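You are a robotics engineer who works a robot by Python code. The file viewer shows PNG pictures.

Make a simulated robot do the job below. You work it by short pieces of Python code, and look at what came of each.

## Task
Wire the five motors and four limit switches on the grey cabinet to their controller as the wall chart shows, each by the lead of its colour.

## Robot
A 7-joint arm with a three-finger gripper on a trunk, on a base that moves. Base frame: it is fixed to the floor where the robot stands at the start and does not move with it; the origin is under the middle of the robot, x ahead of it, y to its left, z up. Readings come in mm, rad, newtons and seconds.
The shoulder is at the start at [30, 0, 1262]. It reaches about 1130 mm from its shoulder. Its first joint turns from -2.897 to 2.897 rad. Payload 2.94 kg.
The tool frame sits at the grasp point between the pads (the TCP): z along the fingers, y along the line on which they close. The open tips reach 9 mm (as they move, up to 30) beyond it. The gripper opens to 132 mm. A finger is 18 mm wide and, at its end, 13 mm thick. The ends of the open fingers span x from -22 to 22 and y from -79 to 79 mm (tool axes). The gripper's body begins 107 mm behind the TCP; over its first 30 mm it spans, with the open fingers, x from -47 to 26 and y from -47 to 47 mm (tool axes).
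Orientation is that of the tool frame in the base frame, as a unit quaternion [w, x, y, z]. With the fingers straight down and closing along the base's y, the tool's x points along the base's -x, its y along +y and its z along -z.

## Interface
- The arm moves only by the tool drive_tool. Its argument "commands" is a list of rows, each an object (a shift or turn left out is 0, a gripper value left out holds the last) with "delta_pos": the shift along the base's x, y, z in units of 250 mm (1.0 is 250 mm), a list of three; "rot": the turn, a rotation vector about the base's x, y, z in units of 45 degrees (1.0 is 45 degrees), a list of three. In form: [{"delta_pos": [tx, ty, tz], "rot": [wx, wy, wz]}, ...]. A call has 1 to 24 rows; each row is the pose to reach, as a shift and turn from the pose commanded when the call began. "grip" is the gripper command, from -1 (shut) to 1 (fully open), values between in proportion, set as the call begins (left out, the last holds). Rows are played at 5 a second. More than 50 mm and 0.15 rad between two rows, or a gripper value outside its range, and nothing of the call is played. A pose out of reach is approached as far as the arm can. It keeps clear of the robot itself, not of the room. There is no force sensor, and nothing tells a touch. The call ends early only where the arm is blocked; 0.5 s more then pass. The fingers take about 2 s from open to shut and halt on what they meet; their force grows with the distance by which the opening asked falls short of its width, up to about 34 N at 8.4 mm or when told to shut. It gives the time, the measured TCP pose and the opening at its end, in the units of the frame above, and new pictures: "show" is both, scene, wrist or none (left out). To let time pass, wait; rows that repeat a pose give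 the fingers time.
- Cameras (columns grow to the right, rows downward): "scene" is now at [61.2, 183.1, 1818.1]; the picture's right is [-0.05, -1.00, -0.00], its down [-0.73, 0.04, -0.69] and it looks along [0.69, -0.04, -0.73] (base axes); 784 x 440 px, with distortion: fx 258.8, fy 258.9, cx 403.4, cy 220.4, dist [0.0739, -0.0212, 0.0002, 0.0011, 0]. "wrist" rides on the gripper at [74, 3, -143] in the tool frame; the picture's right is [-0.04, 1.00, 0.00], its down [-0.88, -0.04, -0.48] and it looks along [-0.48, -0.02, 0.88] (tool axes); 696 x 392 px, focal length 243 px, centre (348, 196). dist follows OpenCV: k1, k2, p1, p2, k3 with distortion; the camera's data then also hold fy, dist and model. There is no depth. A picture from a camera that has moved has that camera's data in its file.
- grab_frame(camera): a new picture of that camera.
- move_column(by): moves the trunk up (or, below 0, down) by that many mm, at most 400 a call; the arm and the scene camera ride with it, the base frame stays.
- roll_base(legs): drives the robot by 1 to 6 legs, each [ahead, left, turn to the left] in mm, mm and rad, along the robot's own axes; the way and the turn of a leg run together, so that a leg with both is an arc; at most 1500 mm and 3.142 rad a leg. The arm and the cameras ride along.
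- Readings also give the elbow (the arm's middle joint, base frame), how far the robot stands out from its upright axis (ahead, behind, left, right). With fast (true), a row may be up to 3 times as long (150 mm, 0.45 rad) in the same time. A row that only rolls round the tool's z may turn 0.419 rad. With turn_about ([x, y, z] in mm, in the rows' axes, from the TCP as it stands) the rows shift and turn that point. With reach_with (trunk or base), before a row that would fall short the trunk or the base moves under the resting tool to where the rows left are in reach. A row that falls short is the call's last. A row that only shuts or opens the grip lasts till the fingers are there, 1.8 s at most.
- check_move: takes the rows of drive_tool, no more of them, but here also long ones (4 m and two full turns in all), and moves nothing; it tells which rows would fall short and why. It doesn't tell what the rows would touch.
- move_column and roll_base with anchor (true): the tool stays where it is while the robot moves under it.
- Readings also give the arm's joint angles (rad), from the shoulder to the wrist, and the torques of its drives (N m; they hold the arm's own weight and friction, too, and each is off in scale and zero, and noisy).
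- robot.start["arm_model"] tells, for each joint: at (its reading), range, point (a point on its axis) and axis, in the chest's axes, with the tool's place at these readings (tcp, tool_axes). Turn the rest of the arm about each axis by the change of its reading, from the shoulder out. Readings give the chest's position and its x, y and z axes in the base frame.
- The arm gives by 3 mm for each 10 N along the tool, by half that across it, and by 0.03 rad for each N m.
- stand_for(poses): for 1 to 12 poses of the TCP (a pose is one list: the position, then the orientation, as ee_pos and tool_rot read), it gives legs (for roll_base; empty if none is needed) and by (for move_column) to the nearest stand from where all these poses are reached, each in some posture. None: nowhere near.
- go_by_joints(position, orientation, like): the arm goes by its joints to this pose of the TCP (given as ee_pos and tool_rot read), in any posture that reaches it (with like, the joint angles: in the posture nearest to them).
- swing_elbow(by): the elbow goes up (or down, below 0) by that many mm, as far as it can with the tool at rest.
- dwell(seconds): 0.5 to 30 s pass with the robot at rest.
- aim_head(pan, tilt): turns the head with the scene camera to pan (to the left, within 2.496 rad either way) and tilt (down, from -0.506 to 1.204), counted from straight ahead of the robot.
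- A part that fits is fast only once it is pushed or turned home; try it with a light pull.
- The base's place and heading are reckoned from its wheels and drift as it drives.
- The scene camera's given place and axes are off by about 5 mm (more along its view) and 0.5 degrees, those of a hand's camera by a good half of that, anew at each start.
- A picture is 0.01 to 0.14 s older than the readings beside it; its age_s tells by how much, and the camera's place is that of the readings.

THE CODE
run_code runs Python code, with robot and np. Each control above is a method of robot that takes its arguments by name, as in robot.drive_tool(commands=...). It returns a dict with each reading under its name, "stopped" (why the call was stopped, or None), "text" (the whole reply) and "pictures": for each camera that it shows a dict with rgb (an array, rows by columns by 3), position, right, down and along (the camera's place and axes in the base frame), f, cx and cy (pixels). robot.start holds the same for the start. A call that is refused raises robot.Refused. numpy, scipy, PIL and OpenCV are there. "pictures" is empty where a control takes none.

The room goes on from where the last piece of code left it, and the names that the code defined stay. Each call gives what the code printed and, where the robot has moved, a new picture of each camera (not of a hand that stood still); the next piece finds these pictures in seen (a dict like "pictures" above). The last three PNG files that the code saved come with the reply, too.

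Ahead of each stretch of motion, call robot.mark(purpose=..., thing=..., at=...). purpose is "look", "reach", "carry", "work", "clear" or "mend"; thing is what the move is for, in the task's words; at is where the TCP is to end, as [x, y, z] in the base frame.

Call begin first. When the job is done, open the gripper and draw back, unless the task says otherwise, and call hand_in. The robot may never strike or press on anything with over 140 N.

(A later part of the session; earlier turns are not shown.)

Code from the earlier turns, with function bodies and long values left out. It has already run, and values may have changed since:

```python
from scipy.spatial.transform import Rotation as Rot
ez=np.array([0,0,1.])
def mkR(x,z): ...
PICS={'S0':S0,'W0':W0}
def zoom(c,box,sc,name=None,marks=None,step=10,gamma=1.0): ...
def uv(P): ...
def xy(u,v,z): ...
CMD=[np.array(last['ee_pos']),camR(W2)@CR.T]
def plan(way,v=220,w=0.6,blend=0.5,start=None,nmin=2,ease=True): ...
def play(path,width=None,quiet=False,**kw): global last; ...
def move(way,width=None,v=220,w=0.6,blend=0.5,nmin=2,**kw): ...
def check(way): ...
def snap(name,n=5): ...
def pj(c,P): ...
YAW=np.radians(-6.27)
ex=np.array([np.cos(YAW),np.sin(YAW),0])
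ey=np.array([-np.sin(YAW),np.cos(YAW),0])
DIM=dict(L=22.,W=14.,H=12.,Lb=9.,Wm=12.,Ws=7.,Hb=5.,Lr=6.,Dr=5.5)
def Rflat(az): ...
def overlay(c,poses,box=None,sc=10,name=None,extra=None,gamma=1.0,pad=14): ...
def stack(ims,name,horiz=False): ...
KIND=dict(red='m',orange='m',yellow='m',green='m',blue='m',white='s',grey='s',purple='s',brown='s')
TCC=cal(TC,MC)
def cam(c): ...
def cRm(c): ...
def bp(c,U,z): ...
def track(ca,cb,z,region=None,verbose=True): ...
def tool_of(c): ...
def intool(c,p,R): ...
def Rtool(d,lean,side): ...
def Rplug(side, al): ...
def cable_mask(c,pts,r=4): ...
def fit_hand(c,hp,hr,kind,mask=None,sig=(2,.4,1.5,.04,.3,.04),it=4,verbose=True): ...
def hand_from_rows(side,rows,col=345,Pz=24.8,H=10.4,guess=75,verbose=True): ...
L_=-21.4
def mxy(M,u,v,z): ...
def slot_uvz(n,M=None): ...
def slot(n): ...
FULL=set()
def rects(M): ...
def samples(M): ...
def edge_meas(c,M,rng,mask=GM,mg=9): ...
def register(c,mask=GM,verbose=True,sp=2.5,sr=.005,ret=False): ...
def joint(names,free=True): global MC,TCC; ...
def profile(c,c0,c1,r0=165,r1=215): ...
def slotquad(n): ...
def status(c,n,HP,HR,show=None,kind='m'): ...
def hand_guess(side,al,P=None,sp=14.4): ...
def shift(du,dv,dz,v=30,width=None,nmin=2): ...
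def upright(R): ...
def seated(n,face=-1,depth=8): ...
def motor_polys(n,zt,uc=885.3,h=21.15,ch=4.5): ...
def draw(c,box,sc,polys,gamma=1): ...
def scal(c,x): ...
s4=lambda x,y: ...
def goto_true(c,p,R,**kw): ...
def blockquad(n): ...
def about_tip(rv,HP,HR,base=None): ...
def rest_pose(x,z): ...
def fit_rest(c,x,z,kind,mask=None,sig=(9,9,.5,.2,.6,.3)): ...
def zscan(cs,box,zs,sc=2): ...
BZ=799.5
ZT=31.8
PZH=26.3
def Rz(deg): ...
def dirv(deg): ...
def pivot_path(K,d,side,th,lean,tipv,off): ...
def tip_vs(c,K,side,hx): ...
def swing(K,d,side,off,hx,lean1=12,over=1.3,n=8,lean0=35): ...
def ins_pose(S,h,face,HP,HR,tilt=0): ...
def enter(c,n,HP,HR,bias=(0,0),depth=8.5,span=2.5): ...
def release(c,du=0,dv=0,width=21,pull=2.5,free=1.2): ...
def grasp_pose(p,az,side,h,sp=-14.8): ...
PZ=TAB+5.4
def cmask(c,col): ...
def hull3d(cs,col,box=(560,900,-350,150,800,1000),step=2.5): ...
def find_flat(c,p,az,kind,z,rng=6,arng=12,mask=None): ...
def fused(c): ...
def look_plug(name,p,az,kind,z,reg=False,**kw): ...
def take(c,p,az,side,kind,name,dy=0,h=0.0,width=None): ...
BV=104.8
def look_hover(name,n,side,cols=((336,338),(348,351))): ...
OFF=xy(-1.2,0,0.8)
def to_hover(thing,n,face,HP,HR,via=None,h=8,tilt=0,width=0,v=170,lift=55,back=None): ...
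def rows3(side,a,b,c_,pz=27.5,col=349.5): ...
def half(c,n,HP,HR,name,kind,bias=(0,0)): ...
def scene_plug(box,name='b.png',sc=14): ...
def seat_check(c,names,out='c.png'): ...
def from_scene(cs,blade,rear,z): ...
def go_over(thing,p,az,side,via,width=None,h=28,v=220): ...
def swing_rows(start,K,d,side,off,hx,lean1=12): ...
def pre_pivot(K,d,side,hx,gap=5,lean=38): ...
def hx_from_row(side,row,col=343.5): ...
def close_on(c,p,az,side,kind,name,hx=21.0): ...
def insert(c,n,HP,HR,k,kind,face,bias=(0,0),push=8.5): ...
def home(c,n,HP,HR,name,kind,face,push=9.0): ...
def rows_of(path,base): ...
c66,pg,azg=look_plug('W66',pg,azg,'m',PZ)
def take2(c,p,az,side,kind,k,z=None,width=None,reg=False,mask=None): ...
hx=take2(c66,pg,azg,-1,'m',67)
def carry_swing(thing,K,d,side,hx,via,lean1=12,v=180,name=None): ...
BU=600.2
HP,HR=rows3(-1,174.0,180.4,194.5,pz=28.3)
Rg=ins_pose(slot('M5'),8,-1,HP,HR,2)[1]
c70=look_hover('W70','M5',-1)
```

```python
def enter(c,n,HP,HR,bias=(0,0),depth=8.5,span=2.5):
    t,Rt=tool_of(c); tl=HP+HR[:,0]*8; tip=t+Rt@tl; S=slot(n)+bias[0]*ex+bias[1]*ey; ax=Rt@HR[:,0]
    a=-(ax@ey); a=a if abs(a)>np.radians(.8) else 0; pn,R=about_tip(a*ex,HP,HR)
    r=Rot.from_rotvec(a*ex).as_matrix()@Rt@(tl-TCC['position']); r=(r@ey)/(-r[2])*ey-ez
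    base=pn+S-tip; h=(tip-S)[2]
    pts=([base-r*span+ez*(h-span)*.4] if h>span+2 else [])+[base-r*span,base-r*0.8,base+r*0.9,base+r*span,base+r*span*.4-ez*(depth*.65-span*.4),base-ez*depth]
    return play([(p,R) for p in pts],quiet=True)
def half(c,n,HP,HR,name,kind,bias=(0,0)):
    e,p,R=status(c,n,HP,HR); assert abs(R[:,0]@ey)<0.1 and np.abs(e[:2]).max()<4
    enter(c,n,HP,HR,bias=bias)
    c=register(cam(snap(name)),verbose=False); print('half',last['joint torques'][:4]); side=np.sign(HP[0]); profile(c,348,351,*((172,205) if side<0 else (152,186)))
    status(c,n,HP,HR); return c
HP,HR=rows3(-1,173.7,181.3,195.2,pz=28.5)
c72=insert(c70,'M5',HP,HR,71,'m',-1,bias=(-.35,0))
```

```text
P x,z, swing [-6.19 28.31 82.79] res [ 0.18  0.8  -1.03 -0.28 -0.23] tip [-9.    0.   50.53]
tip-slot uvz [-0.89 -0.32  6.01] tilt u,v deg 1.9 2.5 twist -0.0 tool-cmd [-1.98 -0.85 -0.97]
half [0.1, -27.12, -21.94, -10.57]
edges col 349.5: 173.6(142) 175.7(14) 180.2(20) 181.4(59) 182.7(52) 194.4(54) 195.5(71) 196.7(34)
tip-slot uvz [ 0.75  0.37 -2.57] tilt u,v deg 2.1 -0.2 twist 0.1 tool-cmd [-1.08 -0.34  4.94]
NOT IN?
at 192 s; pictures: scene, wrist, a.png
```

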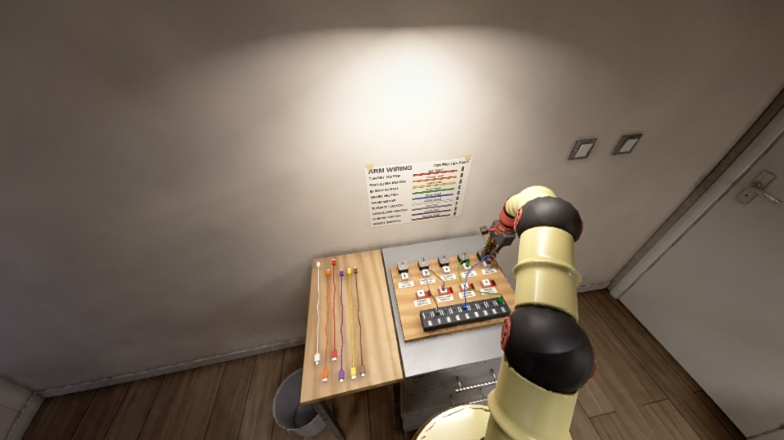

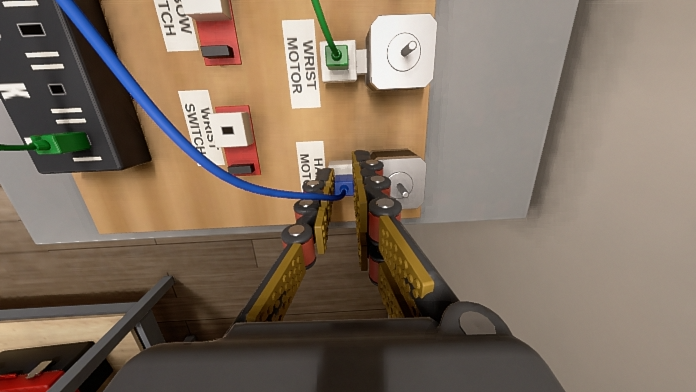

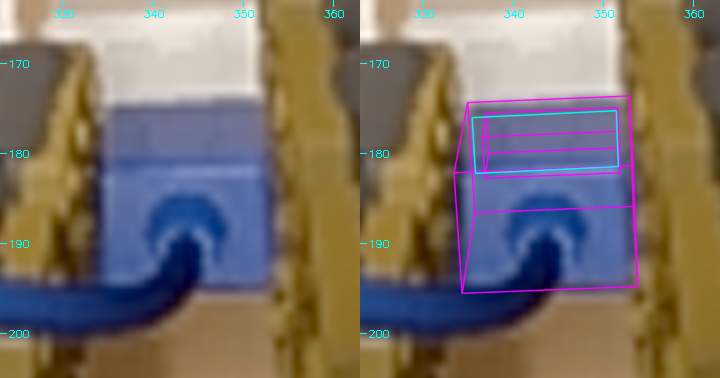

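```python
shift(-.4,0,-4,v=15,nmin=2); c=register(cam(snap('W72')),verbose=False); e,p,R=status(c,'M5',HP,HR); print(last['joint torques'][:4])
if e[2]<-5: c73=home(c,'M5',HP,HR,'W73','m',-1,push=6)
```

```text
t 192.9 uvz [ 840.88 -304.49  861.3 ] err [-2.18 -1.44  4.72] [0.03 0.03 0.05] grip 15.0 q [0.64 0.68 0.49 1.06 0.16 0.94 0.94]
tip-slot uvz [ 0.91  0.3  -6.44] tilt u,v deg 2.1 -0.0 twist 0.1 tool-cmd [-0.49 -0.51  5.08]
[0.43, -27.9, -21.85, -10.82]
home [0.45, -21.97, -18.5, -9.31]
edges col 349.5: 173.7(140) 175.7(26) 180.3(30) 181.4(55) 182.7(51) 194.3(49) 195.5(73) 196.7(33)
tip-slot uvz [ 0.98  0.3  -7.61] tilt u,v deg 2.2 -0.1 twist 0.1 tool-cmd [-0.57 -0.44  9.89]
at 194 s; pictures: scene, wrist, a.png
```

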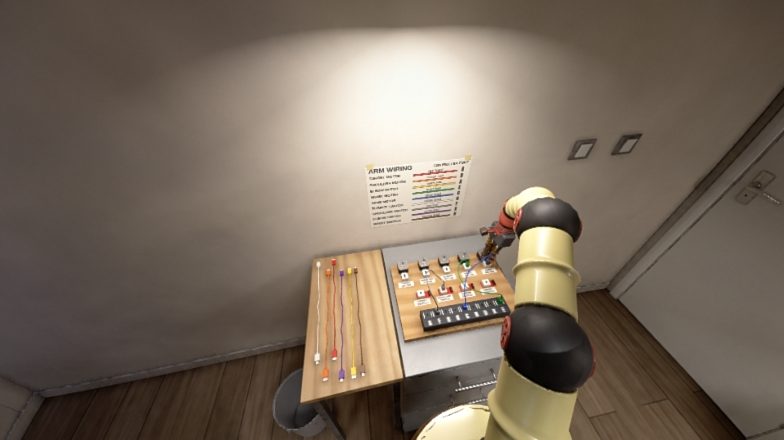

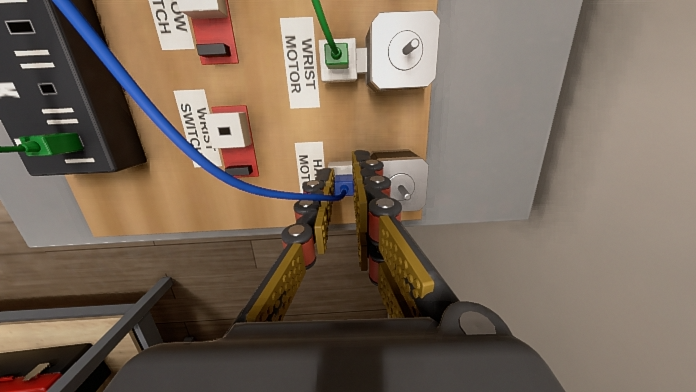

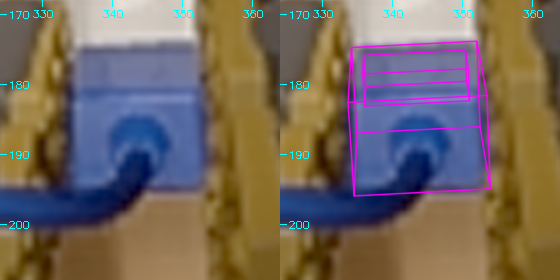

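```python
import inspect
release(c73,du=-1.8,width=20.5,free=0)
FULL.add('M5')
move([(CMD[0]-70*CMD[1][:,2],None)],v=110)
c=register(cam(snap('W74')))
seat_check(c,[('M5',-1),('M4',-1)])
print(uv(CMD[0]),CMD[1])
```

```text
t 194.4 uvz [ 841.06 -304.26  860.1 ] err [-0.2  -1.22 -2.87] [-0.11 -0.3   0.03] grip 15.0 q [0.64 0.67 0.5  1.08 0.16 0.93 0.94]
light pull: hand rose 0.0 mm [0.78, -33.44, -25.94, -11.54]
open 20.9 195.4
t 197.0 uvz [ 838.24 -311.52  933.7 ] err [-0.62  0.42  1.34] [ 0.04  0.04 -0.03] grip 20.9 q [0.65 0.6  0.45 1.09 0.15 1.04 0.95]
reg n 179 med px 0.15 corr [ 1.65  0.53 -1.5 ] [-0.18  0.1  -0.09]
[ 838.85 -311.94  932.36] [[ 0.1   0.99  0.05]
 [ 0.99 -0.11  0.12]
 [ 0.13  0.03 -0.99]]
at 197 s; pictures: scene, wrist, c.png
```

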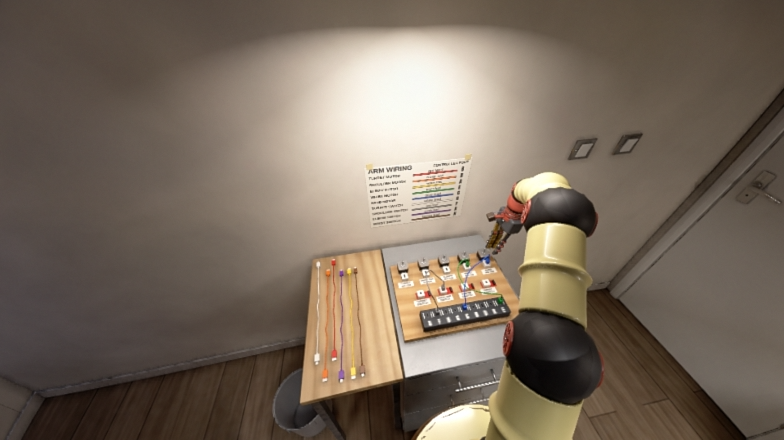

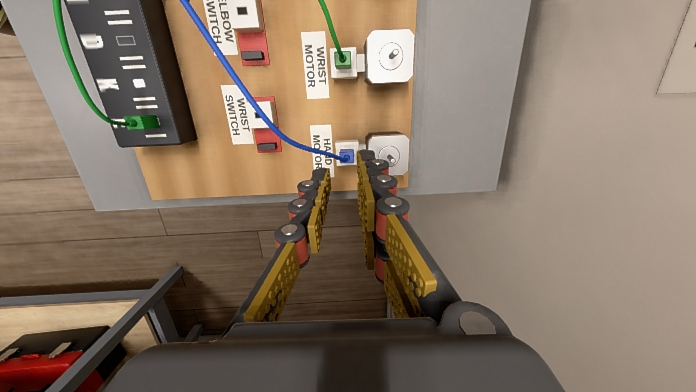

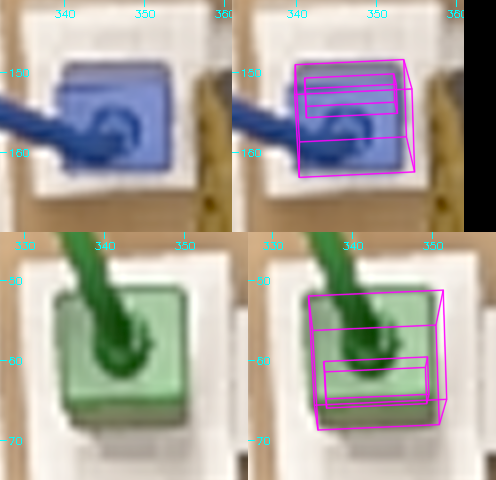

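```python
cs=scene_plug((300,240,530,400),sc=5)
zoom(cs,(325,255,375,290),16,'a.png',step=5)
for nm,(u,v) in dict(brown=(948.5,252),yellow=(949,279),purple=(946.6,311),red=(1012.6,344.6),orange=(959.4,367),white=(1012,409)).items(): print(nm,pj(cs,xy(u,v,PZ)))
print(OFF,uv(OFF),KIND)
```

```text
brown [355.02 268.54]
yellow [348.79 269.46]
purple [341.37 271.1 ]
red [333.39 260.65]
orange [328.21 270.87]
white [318.7  263.04]
[-1.19  0.13  0.8 ] [-1.2  0.   0.8] {'red': 'm', 'orange': 'm', 'yellow': 'm', 'green': 'm', 'blue': 'm', 'white': 's', 'grey': 's', 'purple': 's', 'brown': 's'}
at 197 s; pictures: b.png, a.png
```

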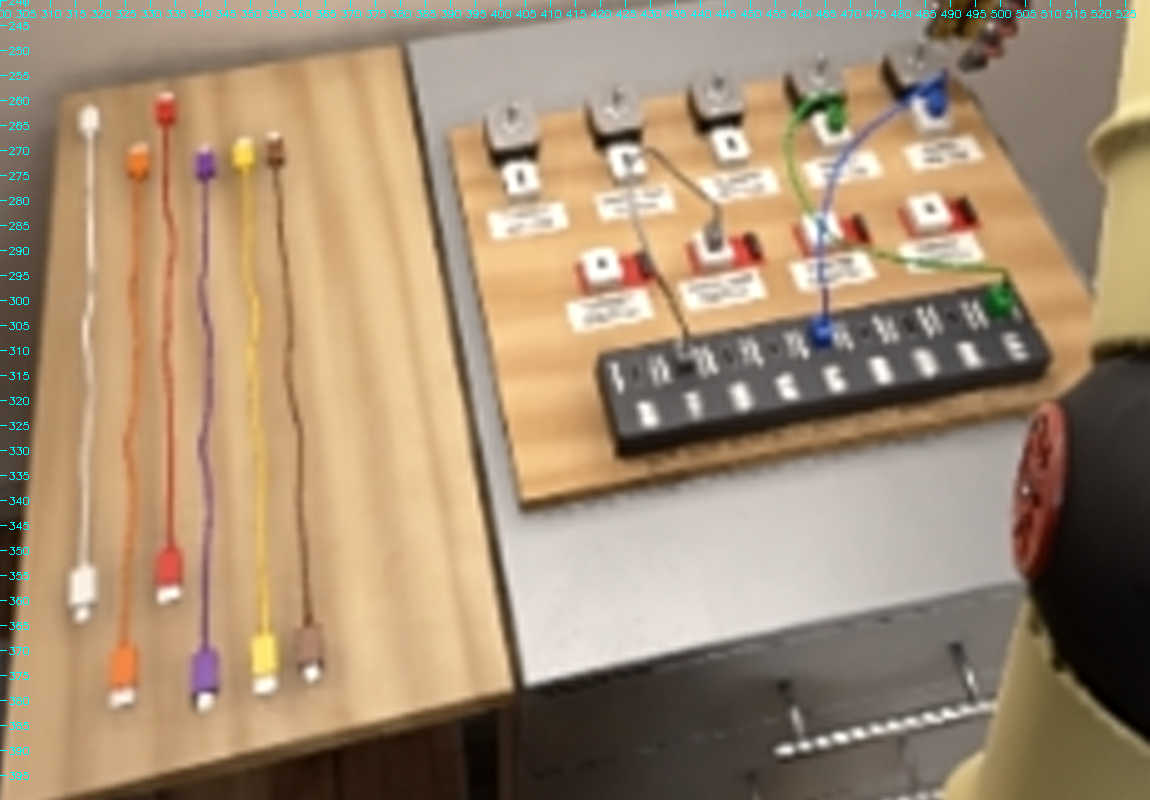

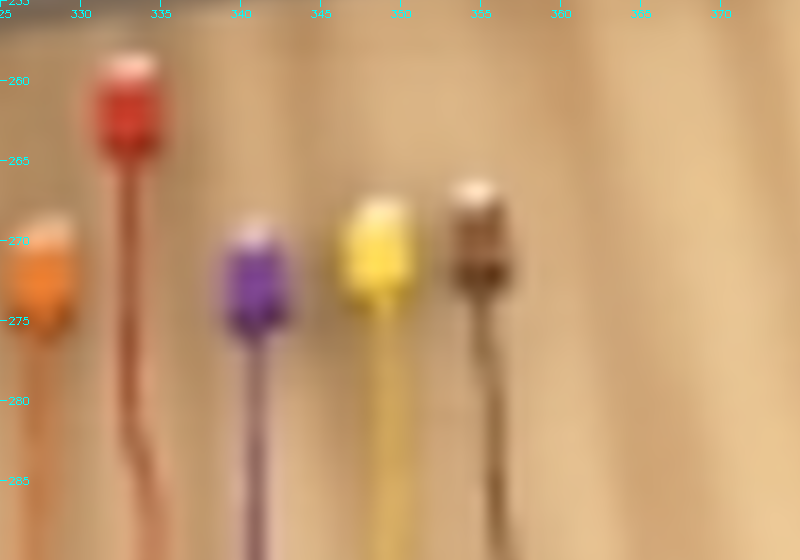

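```python
for nm,(b,r) in dict(brown=((362.3,374.3),(361.5,365.5)),yellow=((353,376.7),(352.7,367.5)),purple=((340.9,380),(341,370))).items(): print(nm,end=' '); from_scene(cs,b,r,PZ)
pg=xy(948.5,252,PZ); azg=YAW
R0=CMD[1].copy()
Rv=lambda deg: mkR(dirv(deg),-ez)
go_over('brown lead',pg,azg,-1,[(xy(850,-290,1010),Rv(95)),(xy(890,-20,1010),Rv(130)),(xy(920,200,930),Rv(172))],width=19.5,h=18)
c,pg,azg=look_plug('W75',pg,azg,'s',PZ)
zoom(c,(300,170,420,250),8,'b.png',gamma=.8,step=10)
```

```text
brown [536.63 253.52 782.9 ] 180.8908667695637
yellow [536.18 282.18 782.9 ] 178.6244978955785
purple [535.18 318.99 782.9 ] 177.80000473957813
every row is in reach
t 201.7 uvz [926.05 249.83 827.7 ] err [-1.15 -2.17  0.4 ] [-0.36  0.21  0.08] grip 19.8 q [-0.2   0.81  0.45  0.96 -0.    0.92  0.31]
plug [948.13 251.09 782.9 ] az -2.6 in tool [-22.09   1.    45.01] true-cmd [-1.03 -1.77  0.67]
at 202 s; pictures: scene, wrist, a.png, b.png
```

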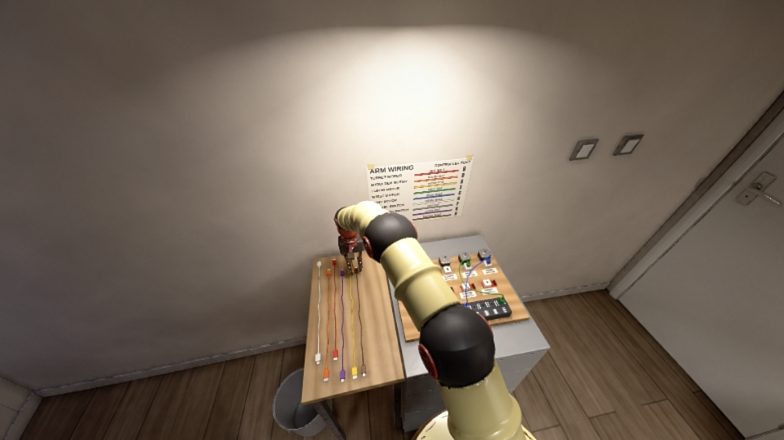

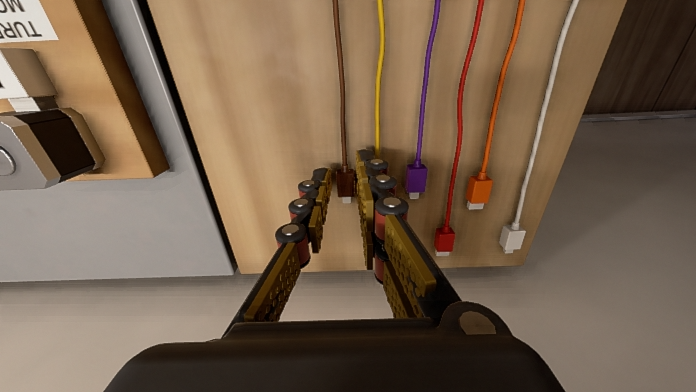

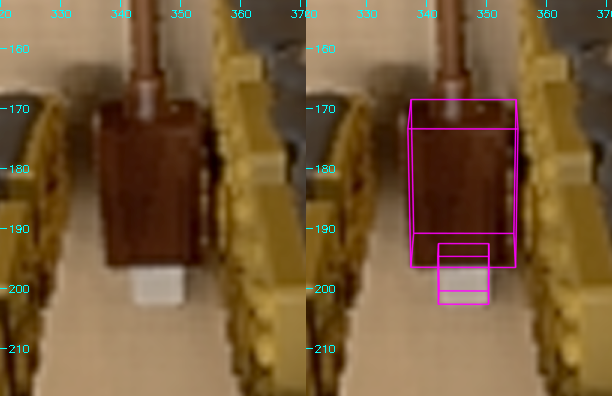

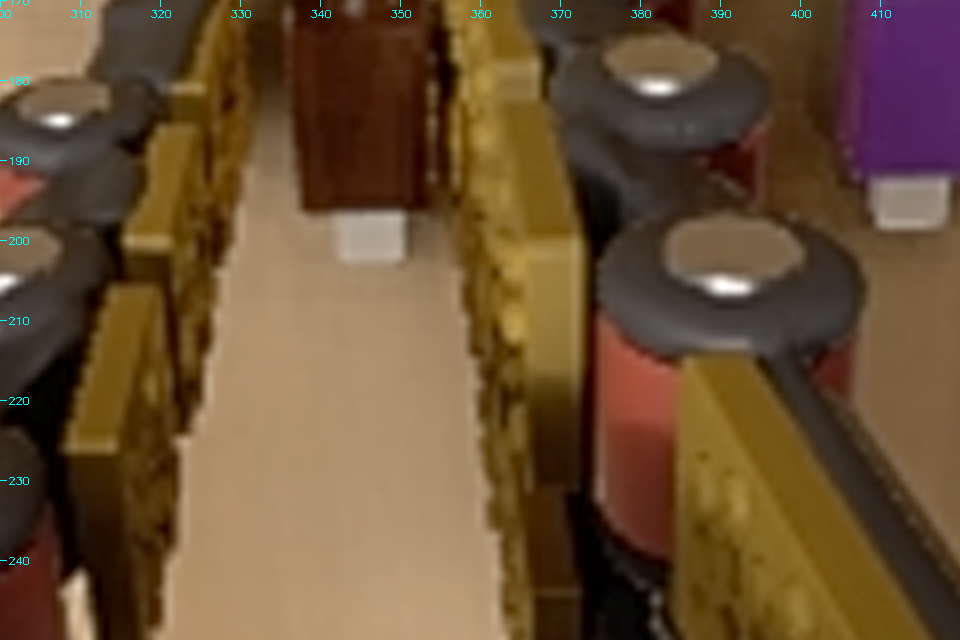

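```python
zoom(c,(305,140,395,185),12,'b.png',gamma=.7,step=5)
Y=xy(949,279,PZ)
for k,p_ in PICS.items():
    try:
        cc=cam(p_); 
        if cc['rgb'].shape[1]!=696: continue
        q=pj(cc,Y); dist=(Y-cc['position'])@cc['along']
        if 20<q[0]<676 and 20<q[1]<370 and 0<dist<300: print(k,q,round(dist),round(p_['r']['time']))
    except Exception as e: pass
print(ZT,L_,PZH)
```

```text
W4 [465.34 148.12] 247 12
W5 [490.37 122.56] 185 13
W6 [505.87 125.59] 169 14
W7 [509.59 125.75] 167 15
W8 [510.37 127.67] 167 15
W9 [509.87 129.39] 166 17
W10 [515.8   24.99] 223 21
W44 [440.5  180.07] 218 91
W45 [458.35 200.72] 195 94
W50 [631.79 307.29] 299 112
W51 [640.82 342.74] 281 114
W56 [414.43 116.1 ] 192 133
W57 [428.96 111.75] 163 135
W61 [436.13  21.9 ] 139 154
W75 [379.62 193.14] 213 202
31.8 -21.4 26.3
at 202 s; pictures: b.png
```

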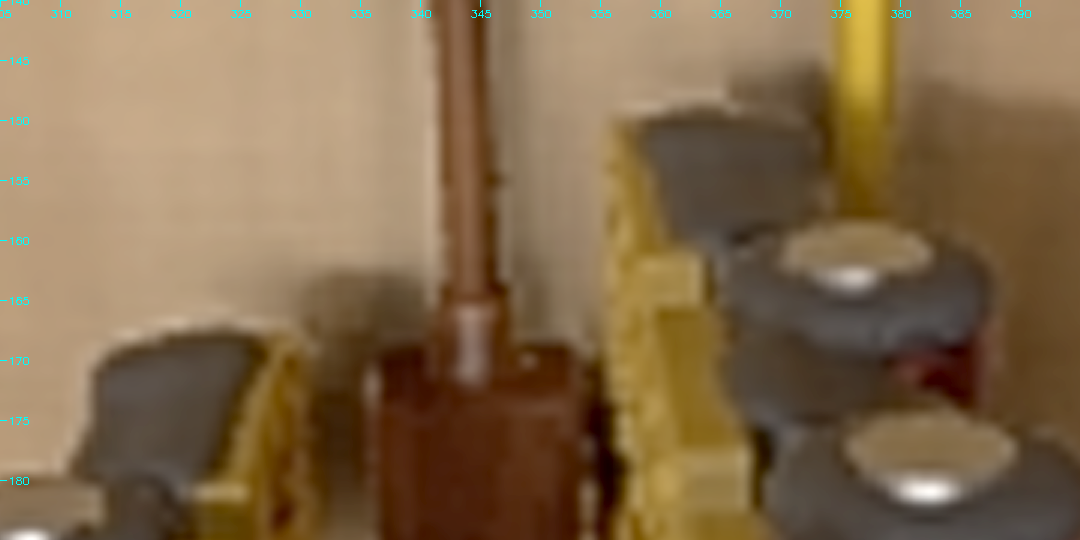

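```python
res={}
for k in['W57','W56','W45']:
    cc=fused(PICS[k]); ps=[]
    for nm,(u,v),kd in[('brown',(948.2,251.5),'s'),('yellow',(949,279),'m'),('purple',(946.6,311),'s')]:
        try:
            p_,a_=find_flat(cc,xy(u,v,PZ),YAW,kd,PZ,rng=4.5,arng=6); ps.append((p_,Rflat(a_),kd)); print(k,nm,uv(p_),np.degrees(a_-YAW))
        except Exception as e: print(e)
    res[k]=overlay(cc,ps,sc=5,pad=8,gamma=.8)
stack(list(res.values()),'b.png')
```

```text
W57 brown [948.53 252.18 782.9 ] -0.8279604298479233
W57 yellow [948.14 278.49 782.9 ] 0.09420290233912067
W57 purple [946.55 311.64 782.9 ] -0.6744068776436943
W56 brown [948.87 251.91 782.9 ] -0.8294710744709485
W56 yellow [948.58 278.42 782.9 ] -0.015581523149523699
W56 purple [946.87 311.61 782.9 ] -0.8578690455183953
W45 brown [948.29 251.85 782.9 ] 0.11777246953795754
W45 yellow [947.75 278.39 782.9 ] 0.267737678032361
W45 purple [946.13 311.33 782.9 ] -0.43159805396480105
at 202 s; pictures: b.png
```

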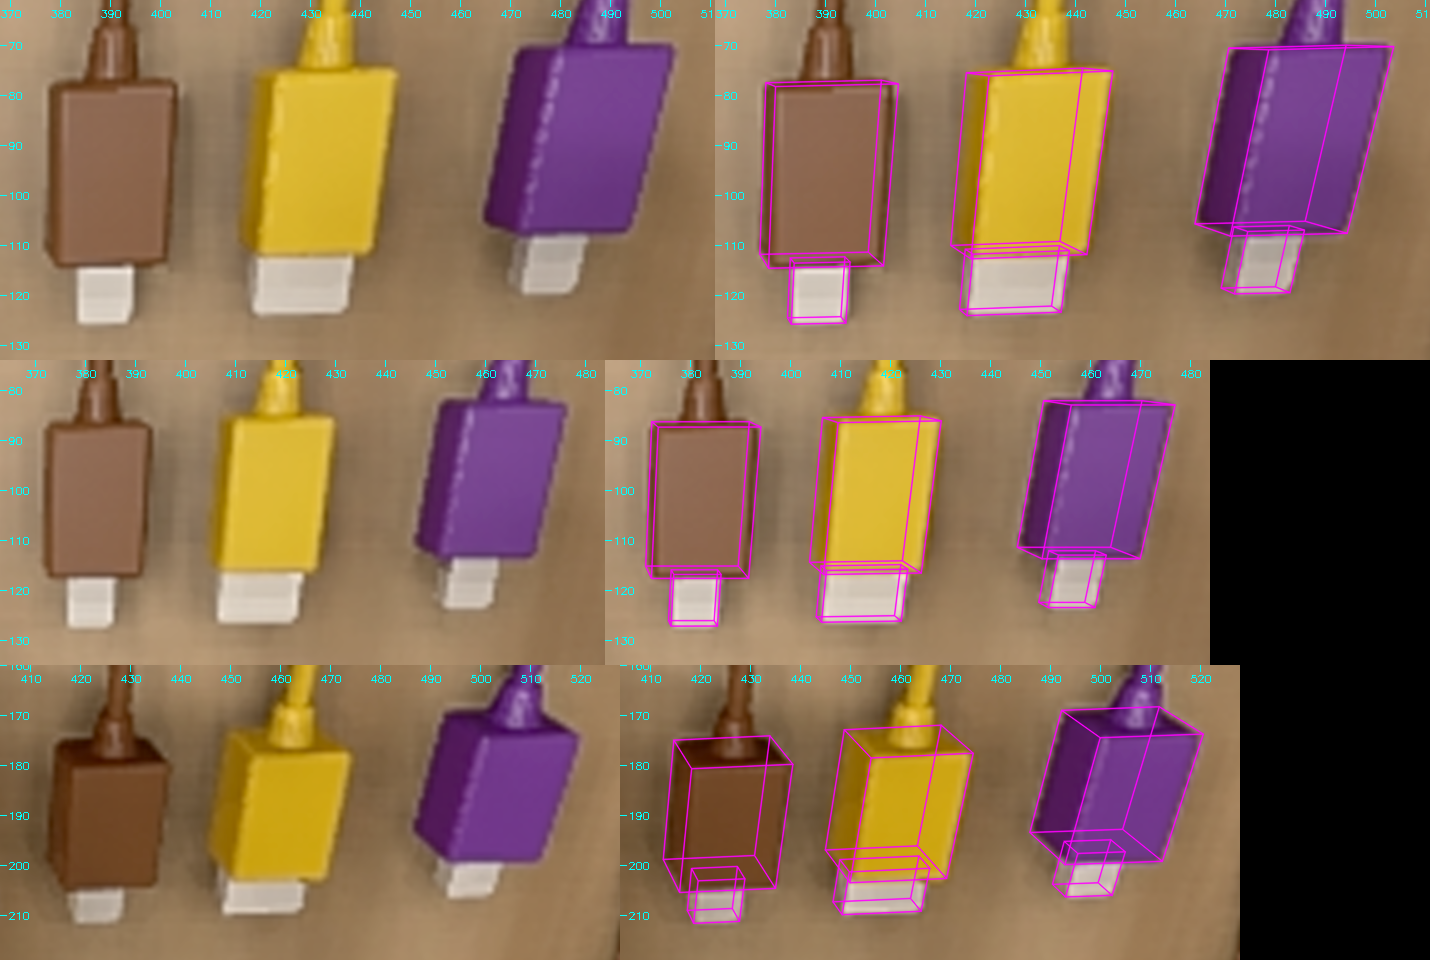

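```python
c=fused(PICS['W75']); tc=dict(TCC,rgb=c['rgb'])
g=c['rgb'].astype(float)
for row in(176,184,192): 
    print(row,np.round(g[row-1:row+2,328:360,1].mean(0)).astype(int))
for x in(-18,-10,-3):
    print(x,[pj(tc,np.array([x,y,39.6])) for y in(-7.65,7.65)])
print('pads',[pj(tc,np.array([x,y,29])) for x,y in((9,-9.9),(-9,-9.9),(22,9.9),(4,9.9),(-4,9.9),(-22,9.9))])
print(DIM,tool_of(c)[1],CMD[1])
```

```text
176 [ 49  34  37  22  14  15  15  14  26  16  17  17  13  13  13  16  16  18  17  18  26  27  24  23  26  21  14   1  28 106  98  98]
184 [25 31 51 45 42 48 48 48 46 15 14 17 11 11 12 13 11 12 15 18 18 19 13 14  9 14 53  8 29 81 60 92]
192 [ 50  44  66 107 103  96  95  97  94  62  19  18  17  14  12  14  16  17  18  18  19  20  14  16   3  11  40  16  22  72  45  75]
-18 [array([335.77, 192.67]), array([353.73, 191.97])]
-10 [array([335.14, 184.19]), array([353.42, 183.46])]
-3 [array([334.56, 176.5 ]), array([353.14, 175.75])]
pads [array([329.87, 167.74]), array([331.63, 188.88]), array([355.38, 150.07]), array([356.05, 172.76]), array([356.33, 182.19]), array([356.92, 202.11])]
{'L': 21.4, 'W': 15.0, 'H': 10.8, 'Lb': np.float64(7.986413036372598), 'Wm': np.float64(12.696611443547734), 'Ws': np.float64(7.421834366207957), 'Hb': np.float64(4.054556495585087), 'Lr': 6.0, 'Dr': 5.5} [[-0.99  0.11 -0.  ]
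 [ 0.11  0.99 -0.  ]
 [ 0.   -0.   -1.  ]] [[-0.99  0.11  0.  ]
 [ 0.11  0.99  0.  ]
 [ 0.    0.   -1.  ]]
at 202 s; pictures: none, as the robot has not moved
```

```python
azg=YAW+np.radians(-0.6)
def side_off(c,z,row=None):
    t,Rt=tool_of(c); 
    p_,a_=find_flat(c,pg,azg,'s',PZ,rng=3,arng=0); return p_,a_
g,Rg=grasp_pose(pg-1.8*ey,azg,-1,11.5,sp=-14.5); g,Rg=goto_true(c,g,Rg); print(uv(g-CMD[0]))
move([(g,Rg)],v=45,nmin=2)
snap('W76'); c=fused(PICS['W76']); p_,a_=find_flat(c,pg,azg,'s',PZ,rng=3,arng=0); print(uv(p_),np.degrees(a_-YAW),intool(c,p_,Rflat(a_))[0],last['joint torques'])
overlay(c,[(p_,Rflat(a_),'s')],sc=9,pad=14,name='a.png',gamma=.6);
```

```text
[ 0.96 -0.72 -7.17]
t 202.6 uvz [927.   249.43 821.  ] err [-1.15 -1.85  0.87] [-0.28 -0.07  0.11] grip 19.8 q [-0.2   0.8   0.45  0.97  0.    0.92  0.31]
[946.89 252.03 782.9 ] -1.5758145720957633 [-19.59   1.93  38.54] [-0.21, -34.38, -27.0, -13.87, -0.12, -0.04, -0.16]
at 203 s; pictures: scene, wrist, a.png
```

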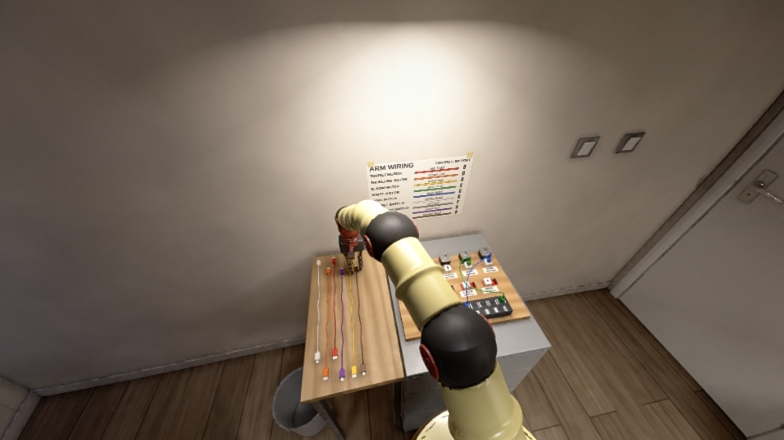

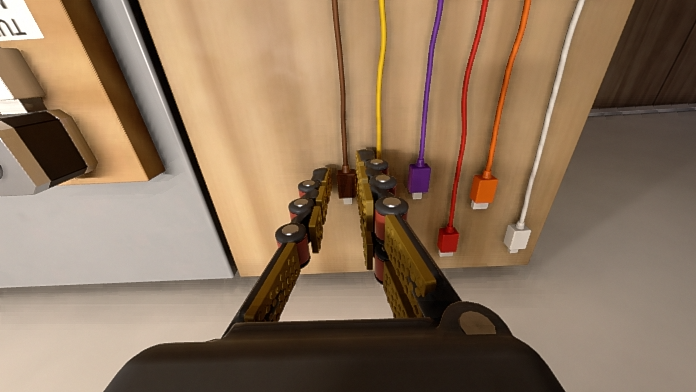

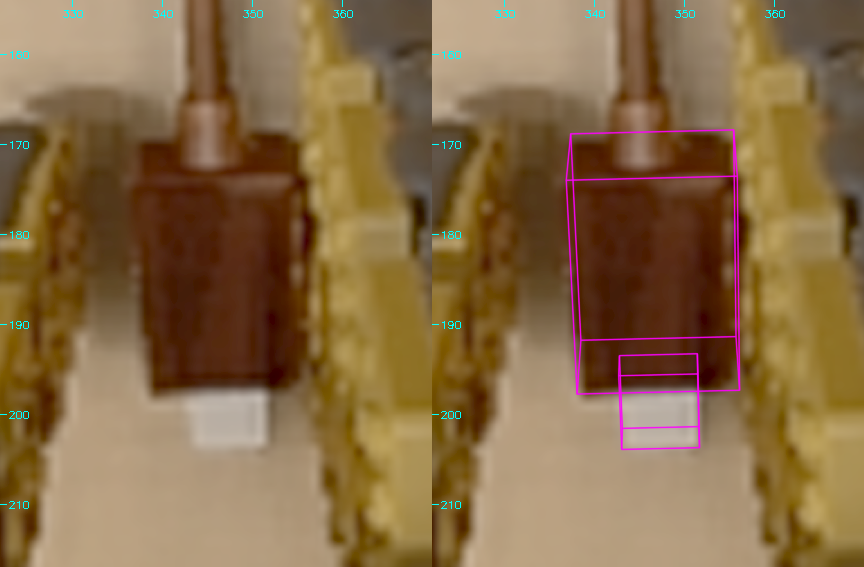

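```python
p0=CMD[0].copy()
play([(p0+xy(0,0,-2.5),CMD[1]),(p0+xy(0,-.2,-4.5),CMD[1]),(p0+xy(-.3,-2.5,-5.5),CMD[1]),(p0+xy(-.7,-4,-7.2),CMD[1]),(p0+xy(-1,-4,-8.7),CMD[1])])
snap('W77'); c=fused(PICS['W77']); p_,a_=find_flat(c,pg-2*ey,azg,'s',PZ,rng=3,arng=6); print(uv(p_),np.degrees(a_-YAW),intool(c,p_,Rflat(a_))[0],last['joint torques'])
overlay(c,[(p_,Rflat(a_),'s')],sc=9,pad=14,name='a.png',gamma=.6);
```

```text
t 204.1 uvz [926.56 247.98 813.5 ] err [-0.6   0.7   2.07] [-0.28 -0.07  0.11] grip 19.8 q [-0.19  0.81  0.46  0.97  0.    0.9   0.31]
[947.78 249.1  782.9 ] -3.8642027718621015 [-21.2    1.74  30.  ] [0.01, -34.02, -26.08, -12.54, -0.09, -0.12, -0.2]
at 204 s; pictures: scene, wrist, a.png
```

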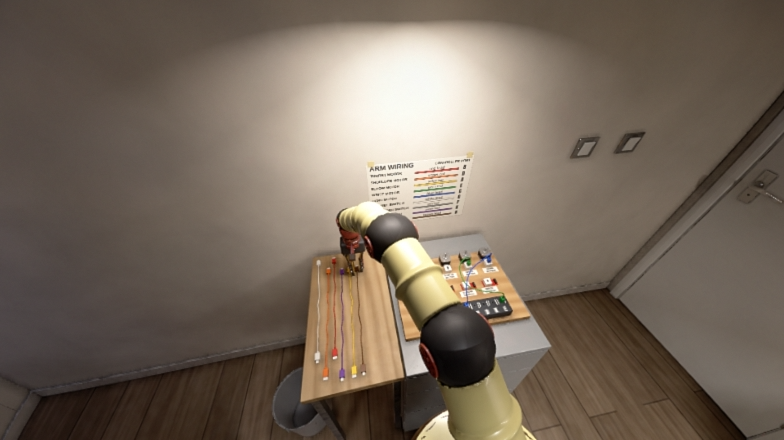

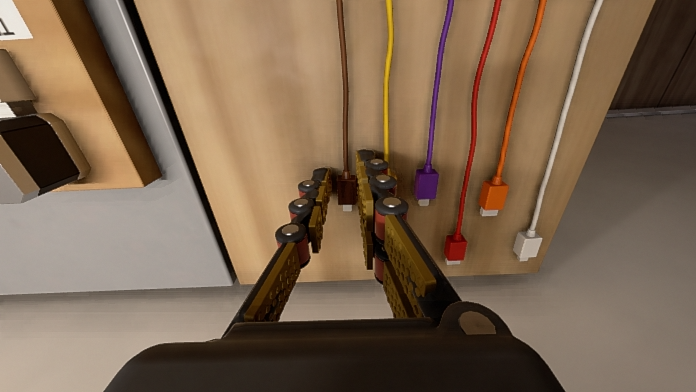

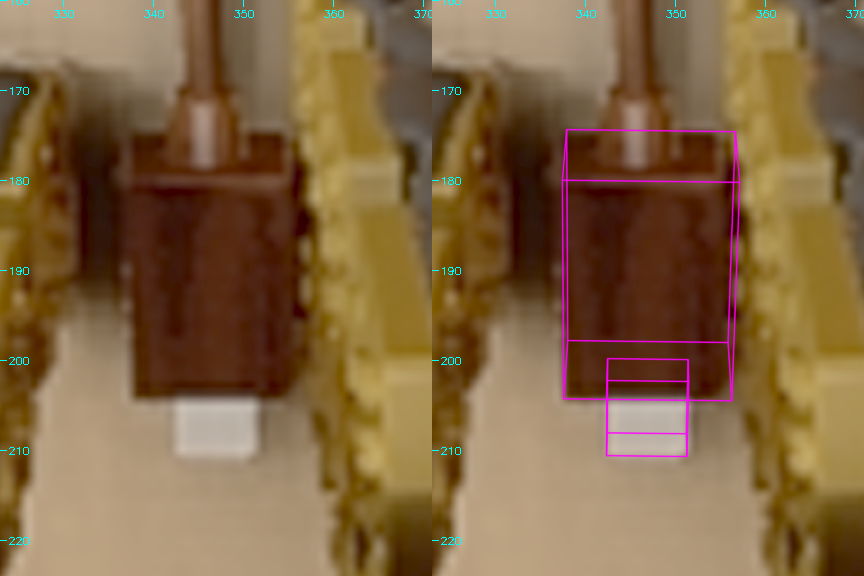

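```python
hx=close_on(c,p_-1.9*ey,azg,-1,'s','W78')
```

```text
last step [ 0.31 -0.13 -3.84]
t 206.0 uvz [928.   248.64 808.7 ] err [0.53 1.48 1.11] [-0.15  0.01  0.17] grip 15.4 q [-0.19  0.82  0.45  0.96  0.    0.91  0.31]
edges col 343.5: 206.6(154) 213.4(75) 214.8(12)
hx 21.0 [1.25, -32.52, -25.32, -11.99]
at 206 s; pictures: scene, wrist, a.png
```

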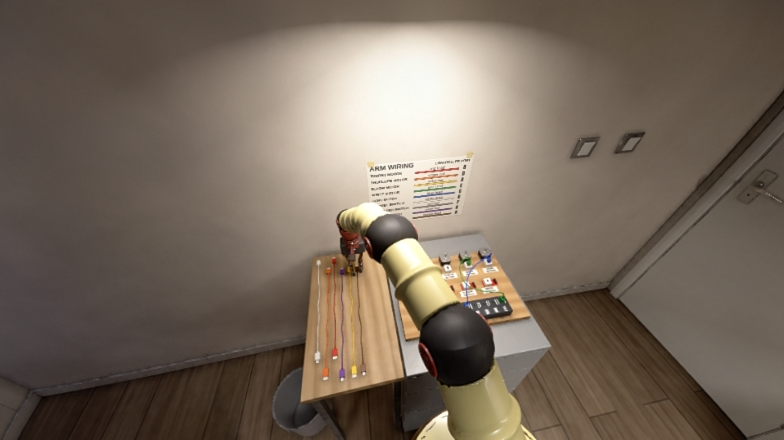

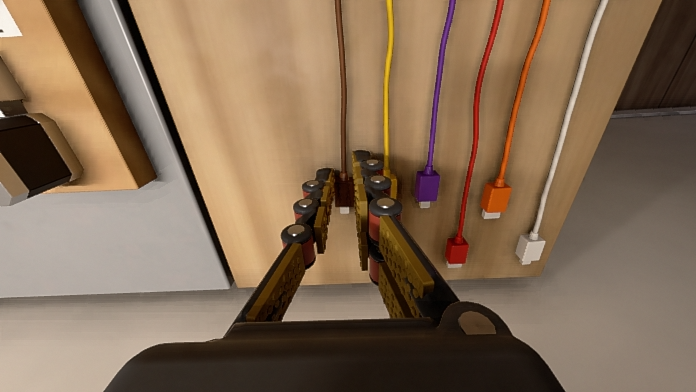

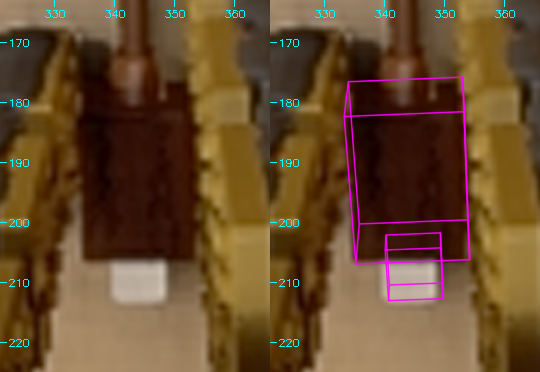

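```python
carry_swing('brown lead',xy(880,BV,BZ-4),-ey,-1,hx,[(CMD[0]+xy(-2,-4,30),None)],lean1=12,name='W79')
```

```text
every row is in reach
t 212.3 uvz [879.18 108.77 844.9 ] err [-2.02  1.78  0.74] [-0.14  0.02 -0.16] grip 15.4 q [0.07 0.59 0.48 1.28 0.3  0.79 1.4 ]
edges col 337.0: 167.4(20) 169.4(13) 171.8(17) 177.3(27) 181.5(58) 183.0(43) 187.2(29) 192.6(19) 195.2(29) 196.6(76)
edges col 349.5: 167.5(27) 171.7(21) 177.4(24) 181.0(20) 182.5(92) 183.8(24) 194.1(18) 195.4(83) 196.6(77) 197.9(27)
at 213 s; pictures: scene, wrist, a.png
```

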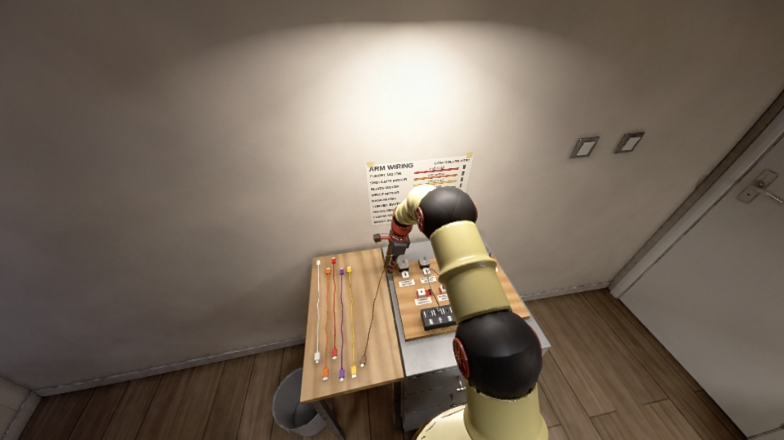

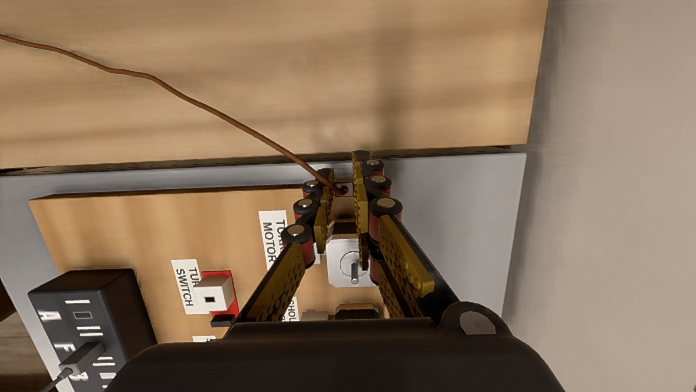

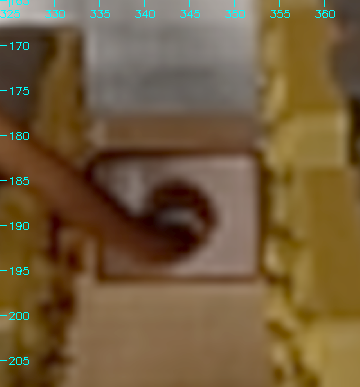

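```python
HP,HR=rows3(-1,177.4,182.0,196.0,pz=28.5); print(HP,HR)
g,Rg=ins_pose(slot('H'),8,-1,HP,HR,0); print(uv(g),Rg)
to_hover('brown lead, plug to port H','H',-1,HP,HR,via=[(xy(760,95,965),Rg),(xy(625,30,985),Rg),(xy(605,-130,945),Rg)],lift=45,back=6*ey)
c=look_hover('W80','H',-1)
```

```text
P x,z, swing [-7.81 28.39 75.64] res [ 0.01  0.24 -0.31 -0.16 -0.77] tip [-13.36   0.    50.09]
[-11.38   0.    42.34] [[-0.25  0.   -0.97]
 [ 0.    1.    0.  ]
 [ 0.97  0.   -0.25]]
[ 653.86 -159.7   893.53] [[ 0.11  0.99  0.03]
 [ 0.96 -0.11  0.25]
 [ 0.25  0.   -0.97]]
every row is in reach
t 217.5 uvz [ 654.16 -159.71  895.  ] err [-0.91 -0.01  2.27] [ 0.11  0.16 -0.16] grip 15.4 q [0.63 0.17 0.63 1.71 0.31 0.77 0.81]
reg n 230 med px 0.17 corr [ 1.73  1.03 -0.02] [-0.09  0.06  0.07]
edges col 337.0: 166.5(224) 168.0(22) 175.6(26) 177.7(35) 181.3(22) 191.9(25) 195.5(25) 197.9(23) 199.7(147) 202.5(218) 204.1(18)
edges col 349.5: 165.6(175) 175.4(53) 180.1(14) 181.4(81) 182.6(38) 183.7(40) 187.5(16) 194.2(13) 195.5(33) 197.6(13) 199.4(166) 202.4(113) 210.4(86)
at 218 s; pictures: scene, wrist, a.png
```

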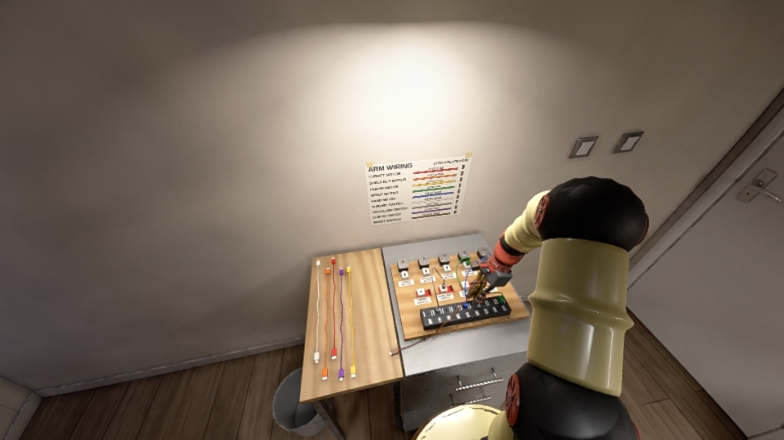

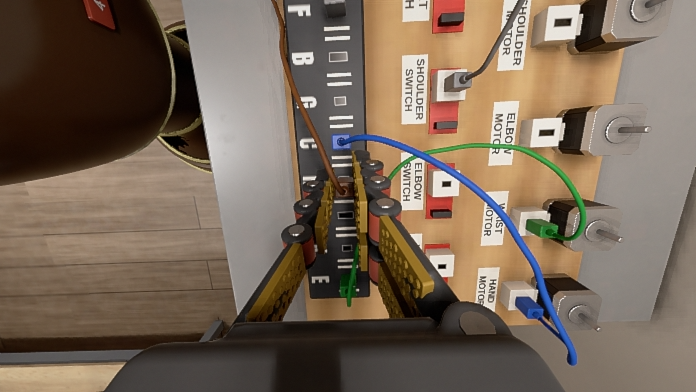

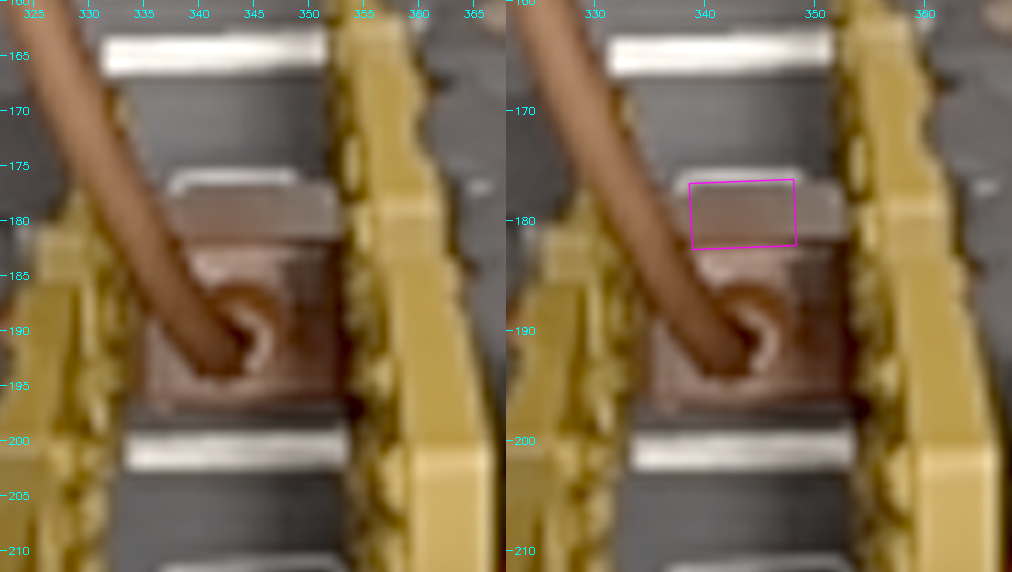

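```python
HP,HR=rows3(-1,177.0,181.7,195.9,pz=28.5)
c=insert(c,'H',HP,HR,81,'s',-1)
```

```text
P x,z, swing [-7.54 28.32 76.09] res [ 0.07  0.62 -0.76 -0.25 -0.68] tip [-12.92   0.    50.07]
tip-slot uvz [ 1.22 -0.33  9.79] tilt u,v deg -0.1 0.3 twist -0.1 tool-cmd [ 0.15 -0.64  2.45]
half [1.07, -16.74, -16.74, -6.45]
edges col 349.5: 177.3(76) 178.8(13) 180.0(15) 181.4(81) 182.6(31) 183.7(30) 192.4(17) 195.2(26) 196.6(112) 199.6(140)
tip-slot uvz [ 0.19  0.63 -4.46] tilt u,v deg 0.1 0.3 twist -0.2 tool-cmd [0.08 0.   6.5 ]
home [0.24, -11.37, -13.22, -7.06]
edges col 349.5: 177.3(40) 181.3(45) 182.5(37) 183.7(27) 192.5(13) 195.6(36) 197.7(101) 200.7(121)
tip-slot uvz [ 0.08  0.58 -8.61] tilt u,v deg 0.2 0.4 twist -0.2 tool-cmd [-0.12 -0.17 10.85]
at 220 s; pictures: scene, wrist, a.png
```

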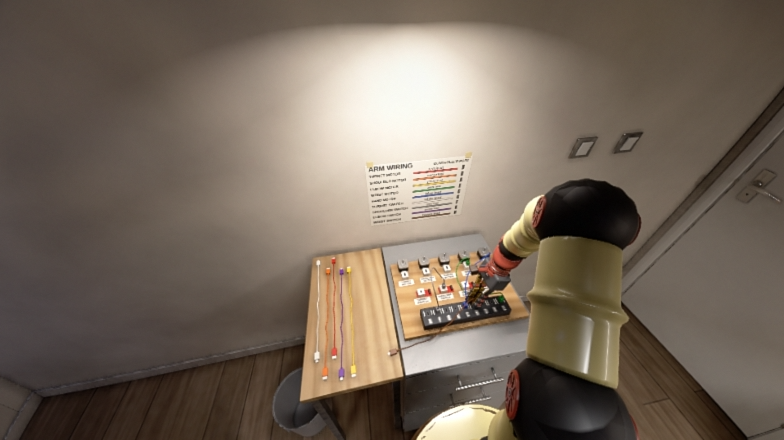

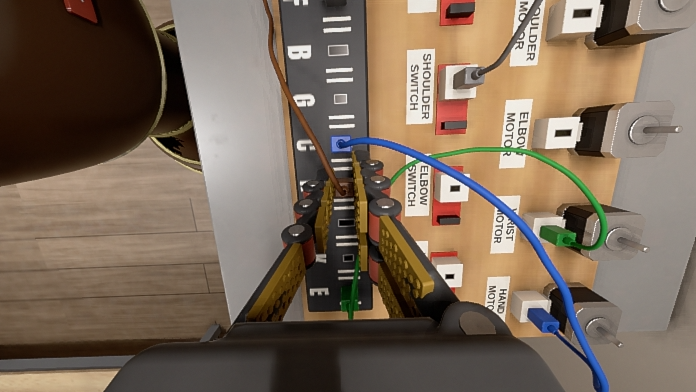

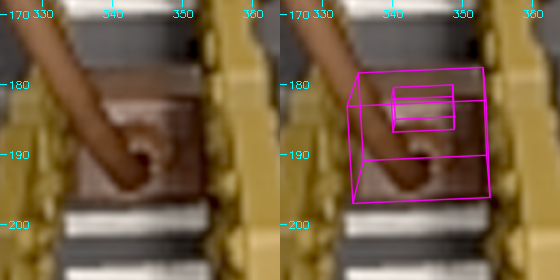

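```python
release(c,width=23,free=2.0)
FULL.add('H')
cs=scene_plug((378,335,428,370),sc=18)
```

```text
t 221.0 uvz [ 653.74 -158.65  876.4 ] err [-0.11  0.72 -0.89] [ 0.04  0.06 -0.01] grip 15.4 q [0.63 0.2  0.65 1.71 0.33 0.74 0.79]
light pull: hand rose 0.1 mm [-0.67, -22.81, -22.21, -9.95]
open 22.6 222.0
at 222 s; pictures: scene, wrist, b.png
```

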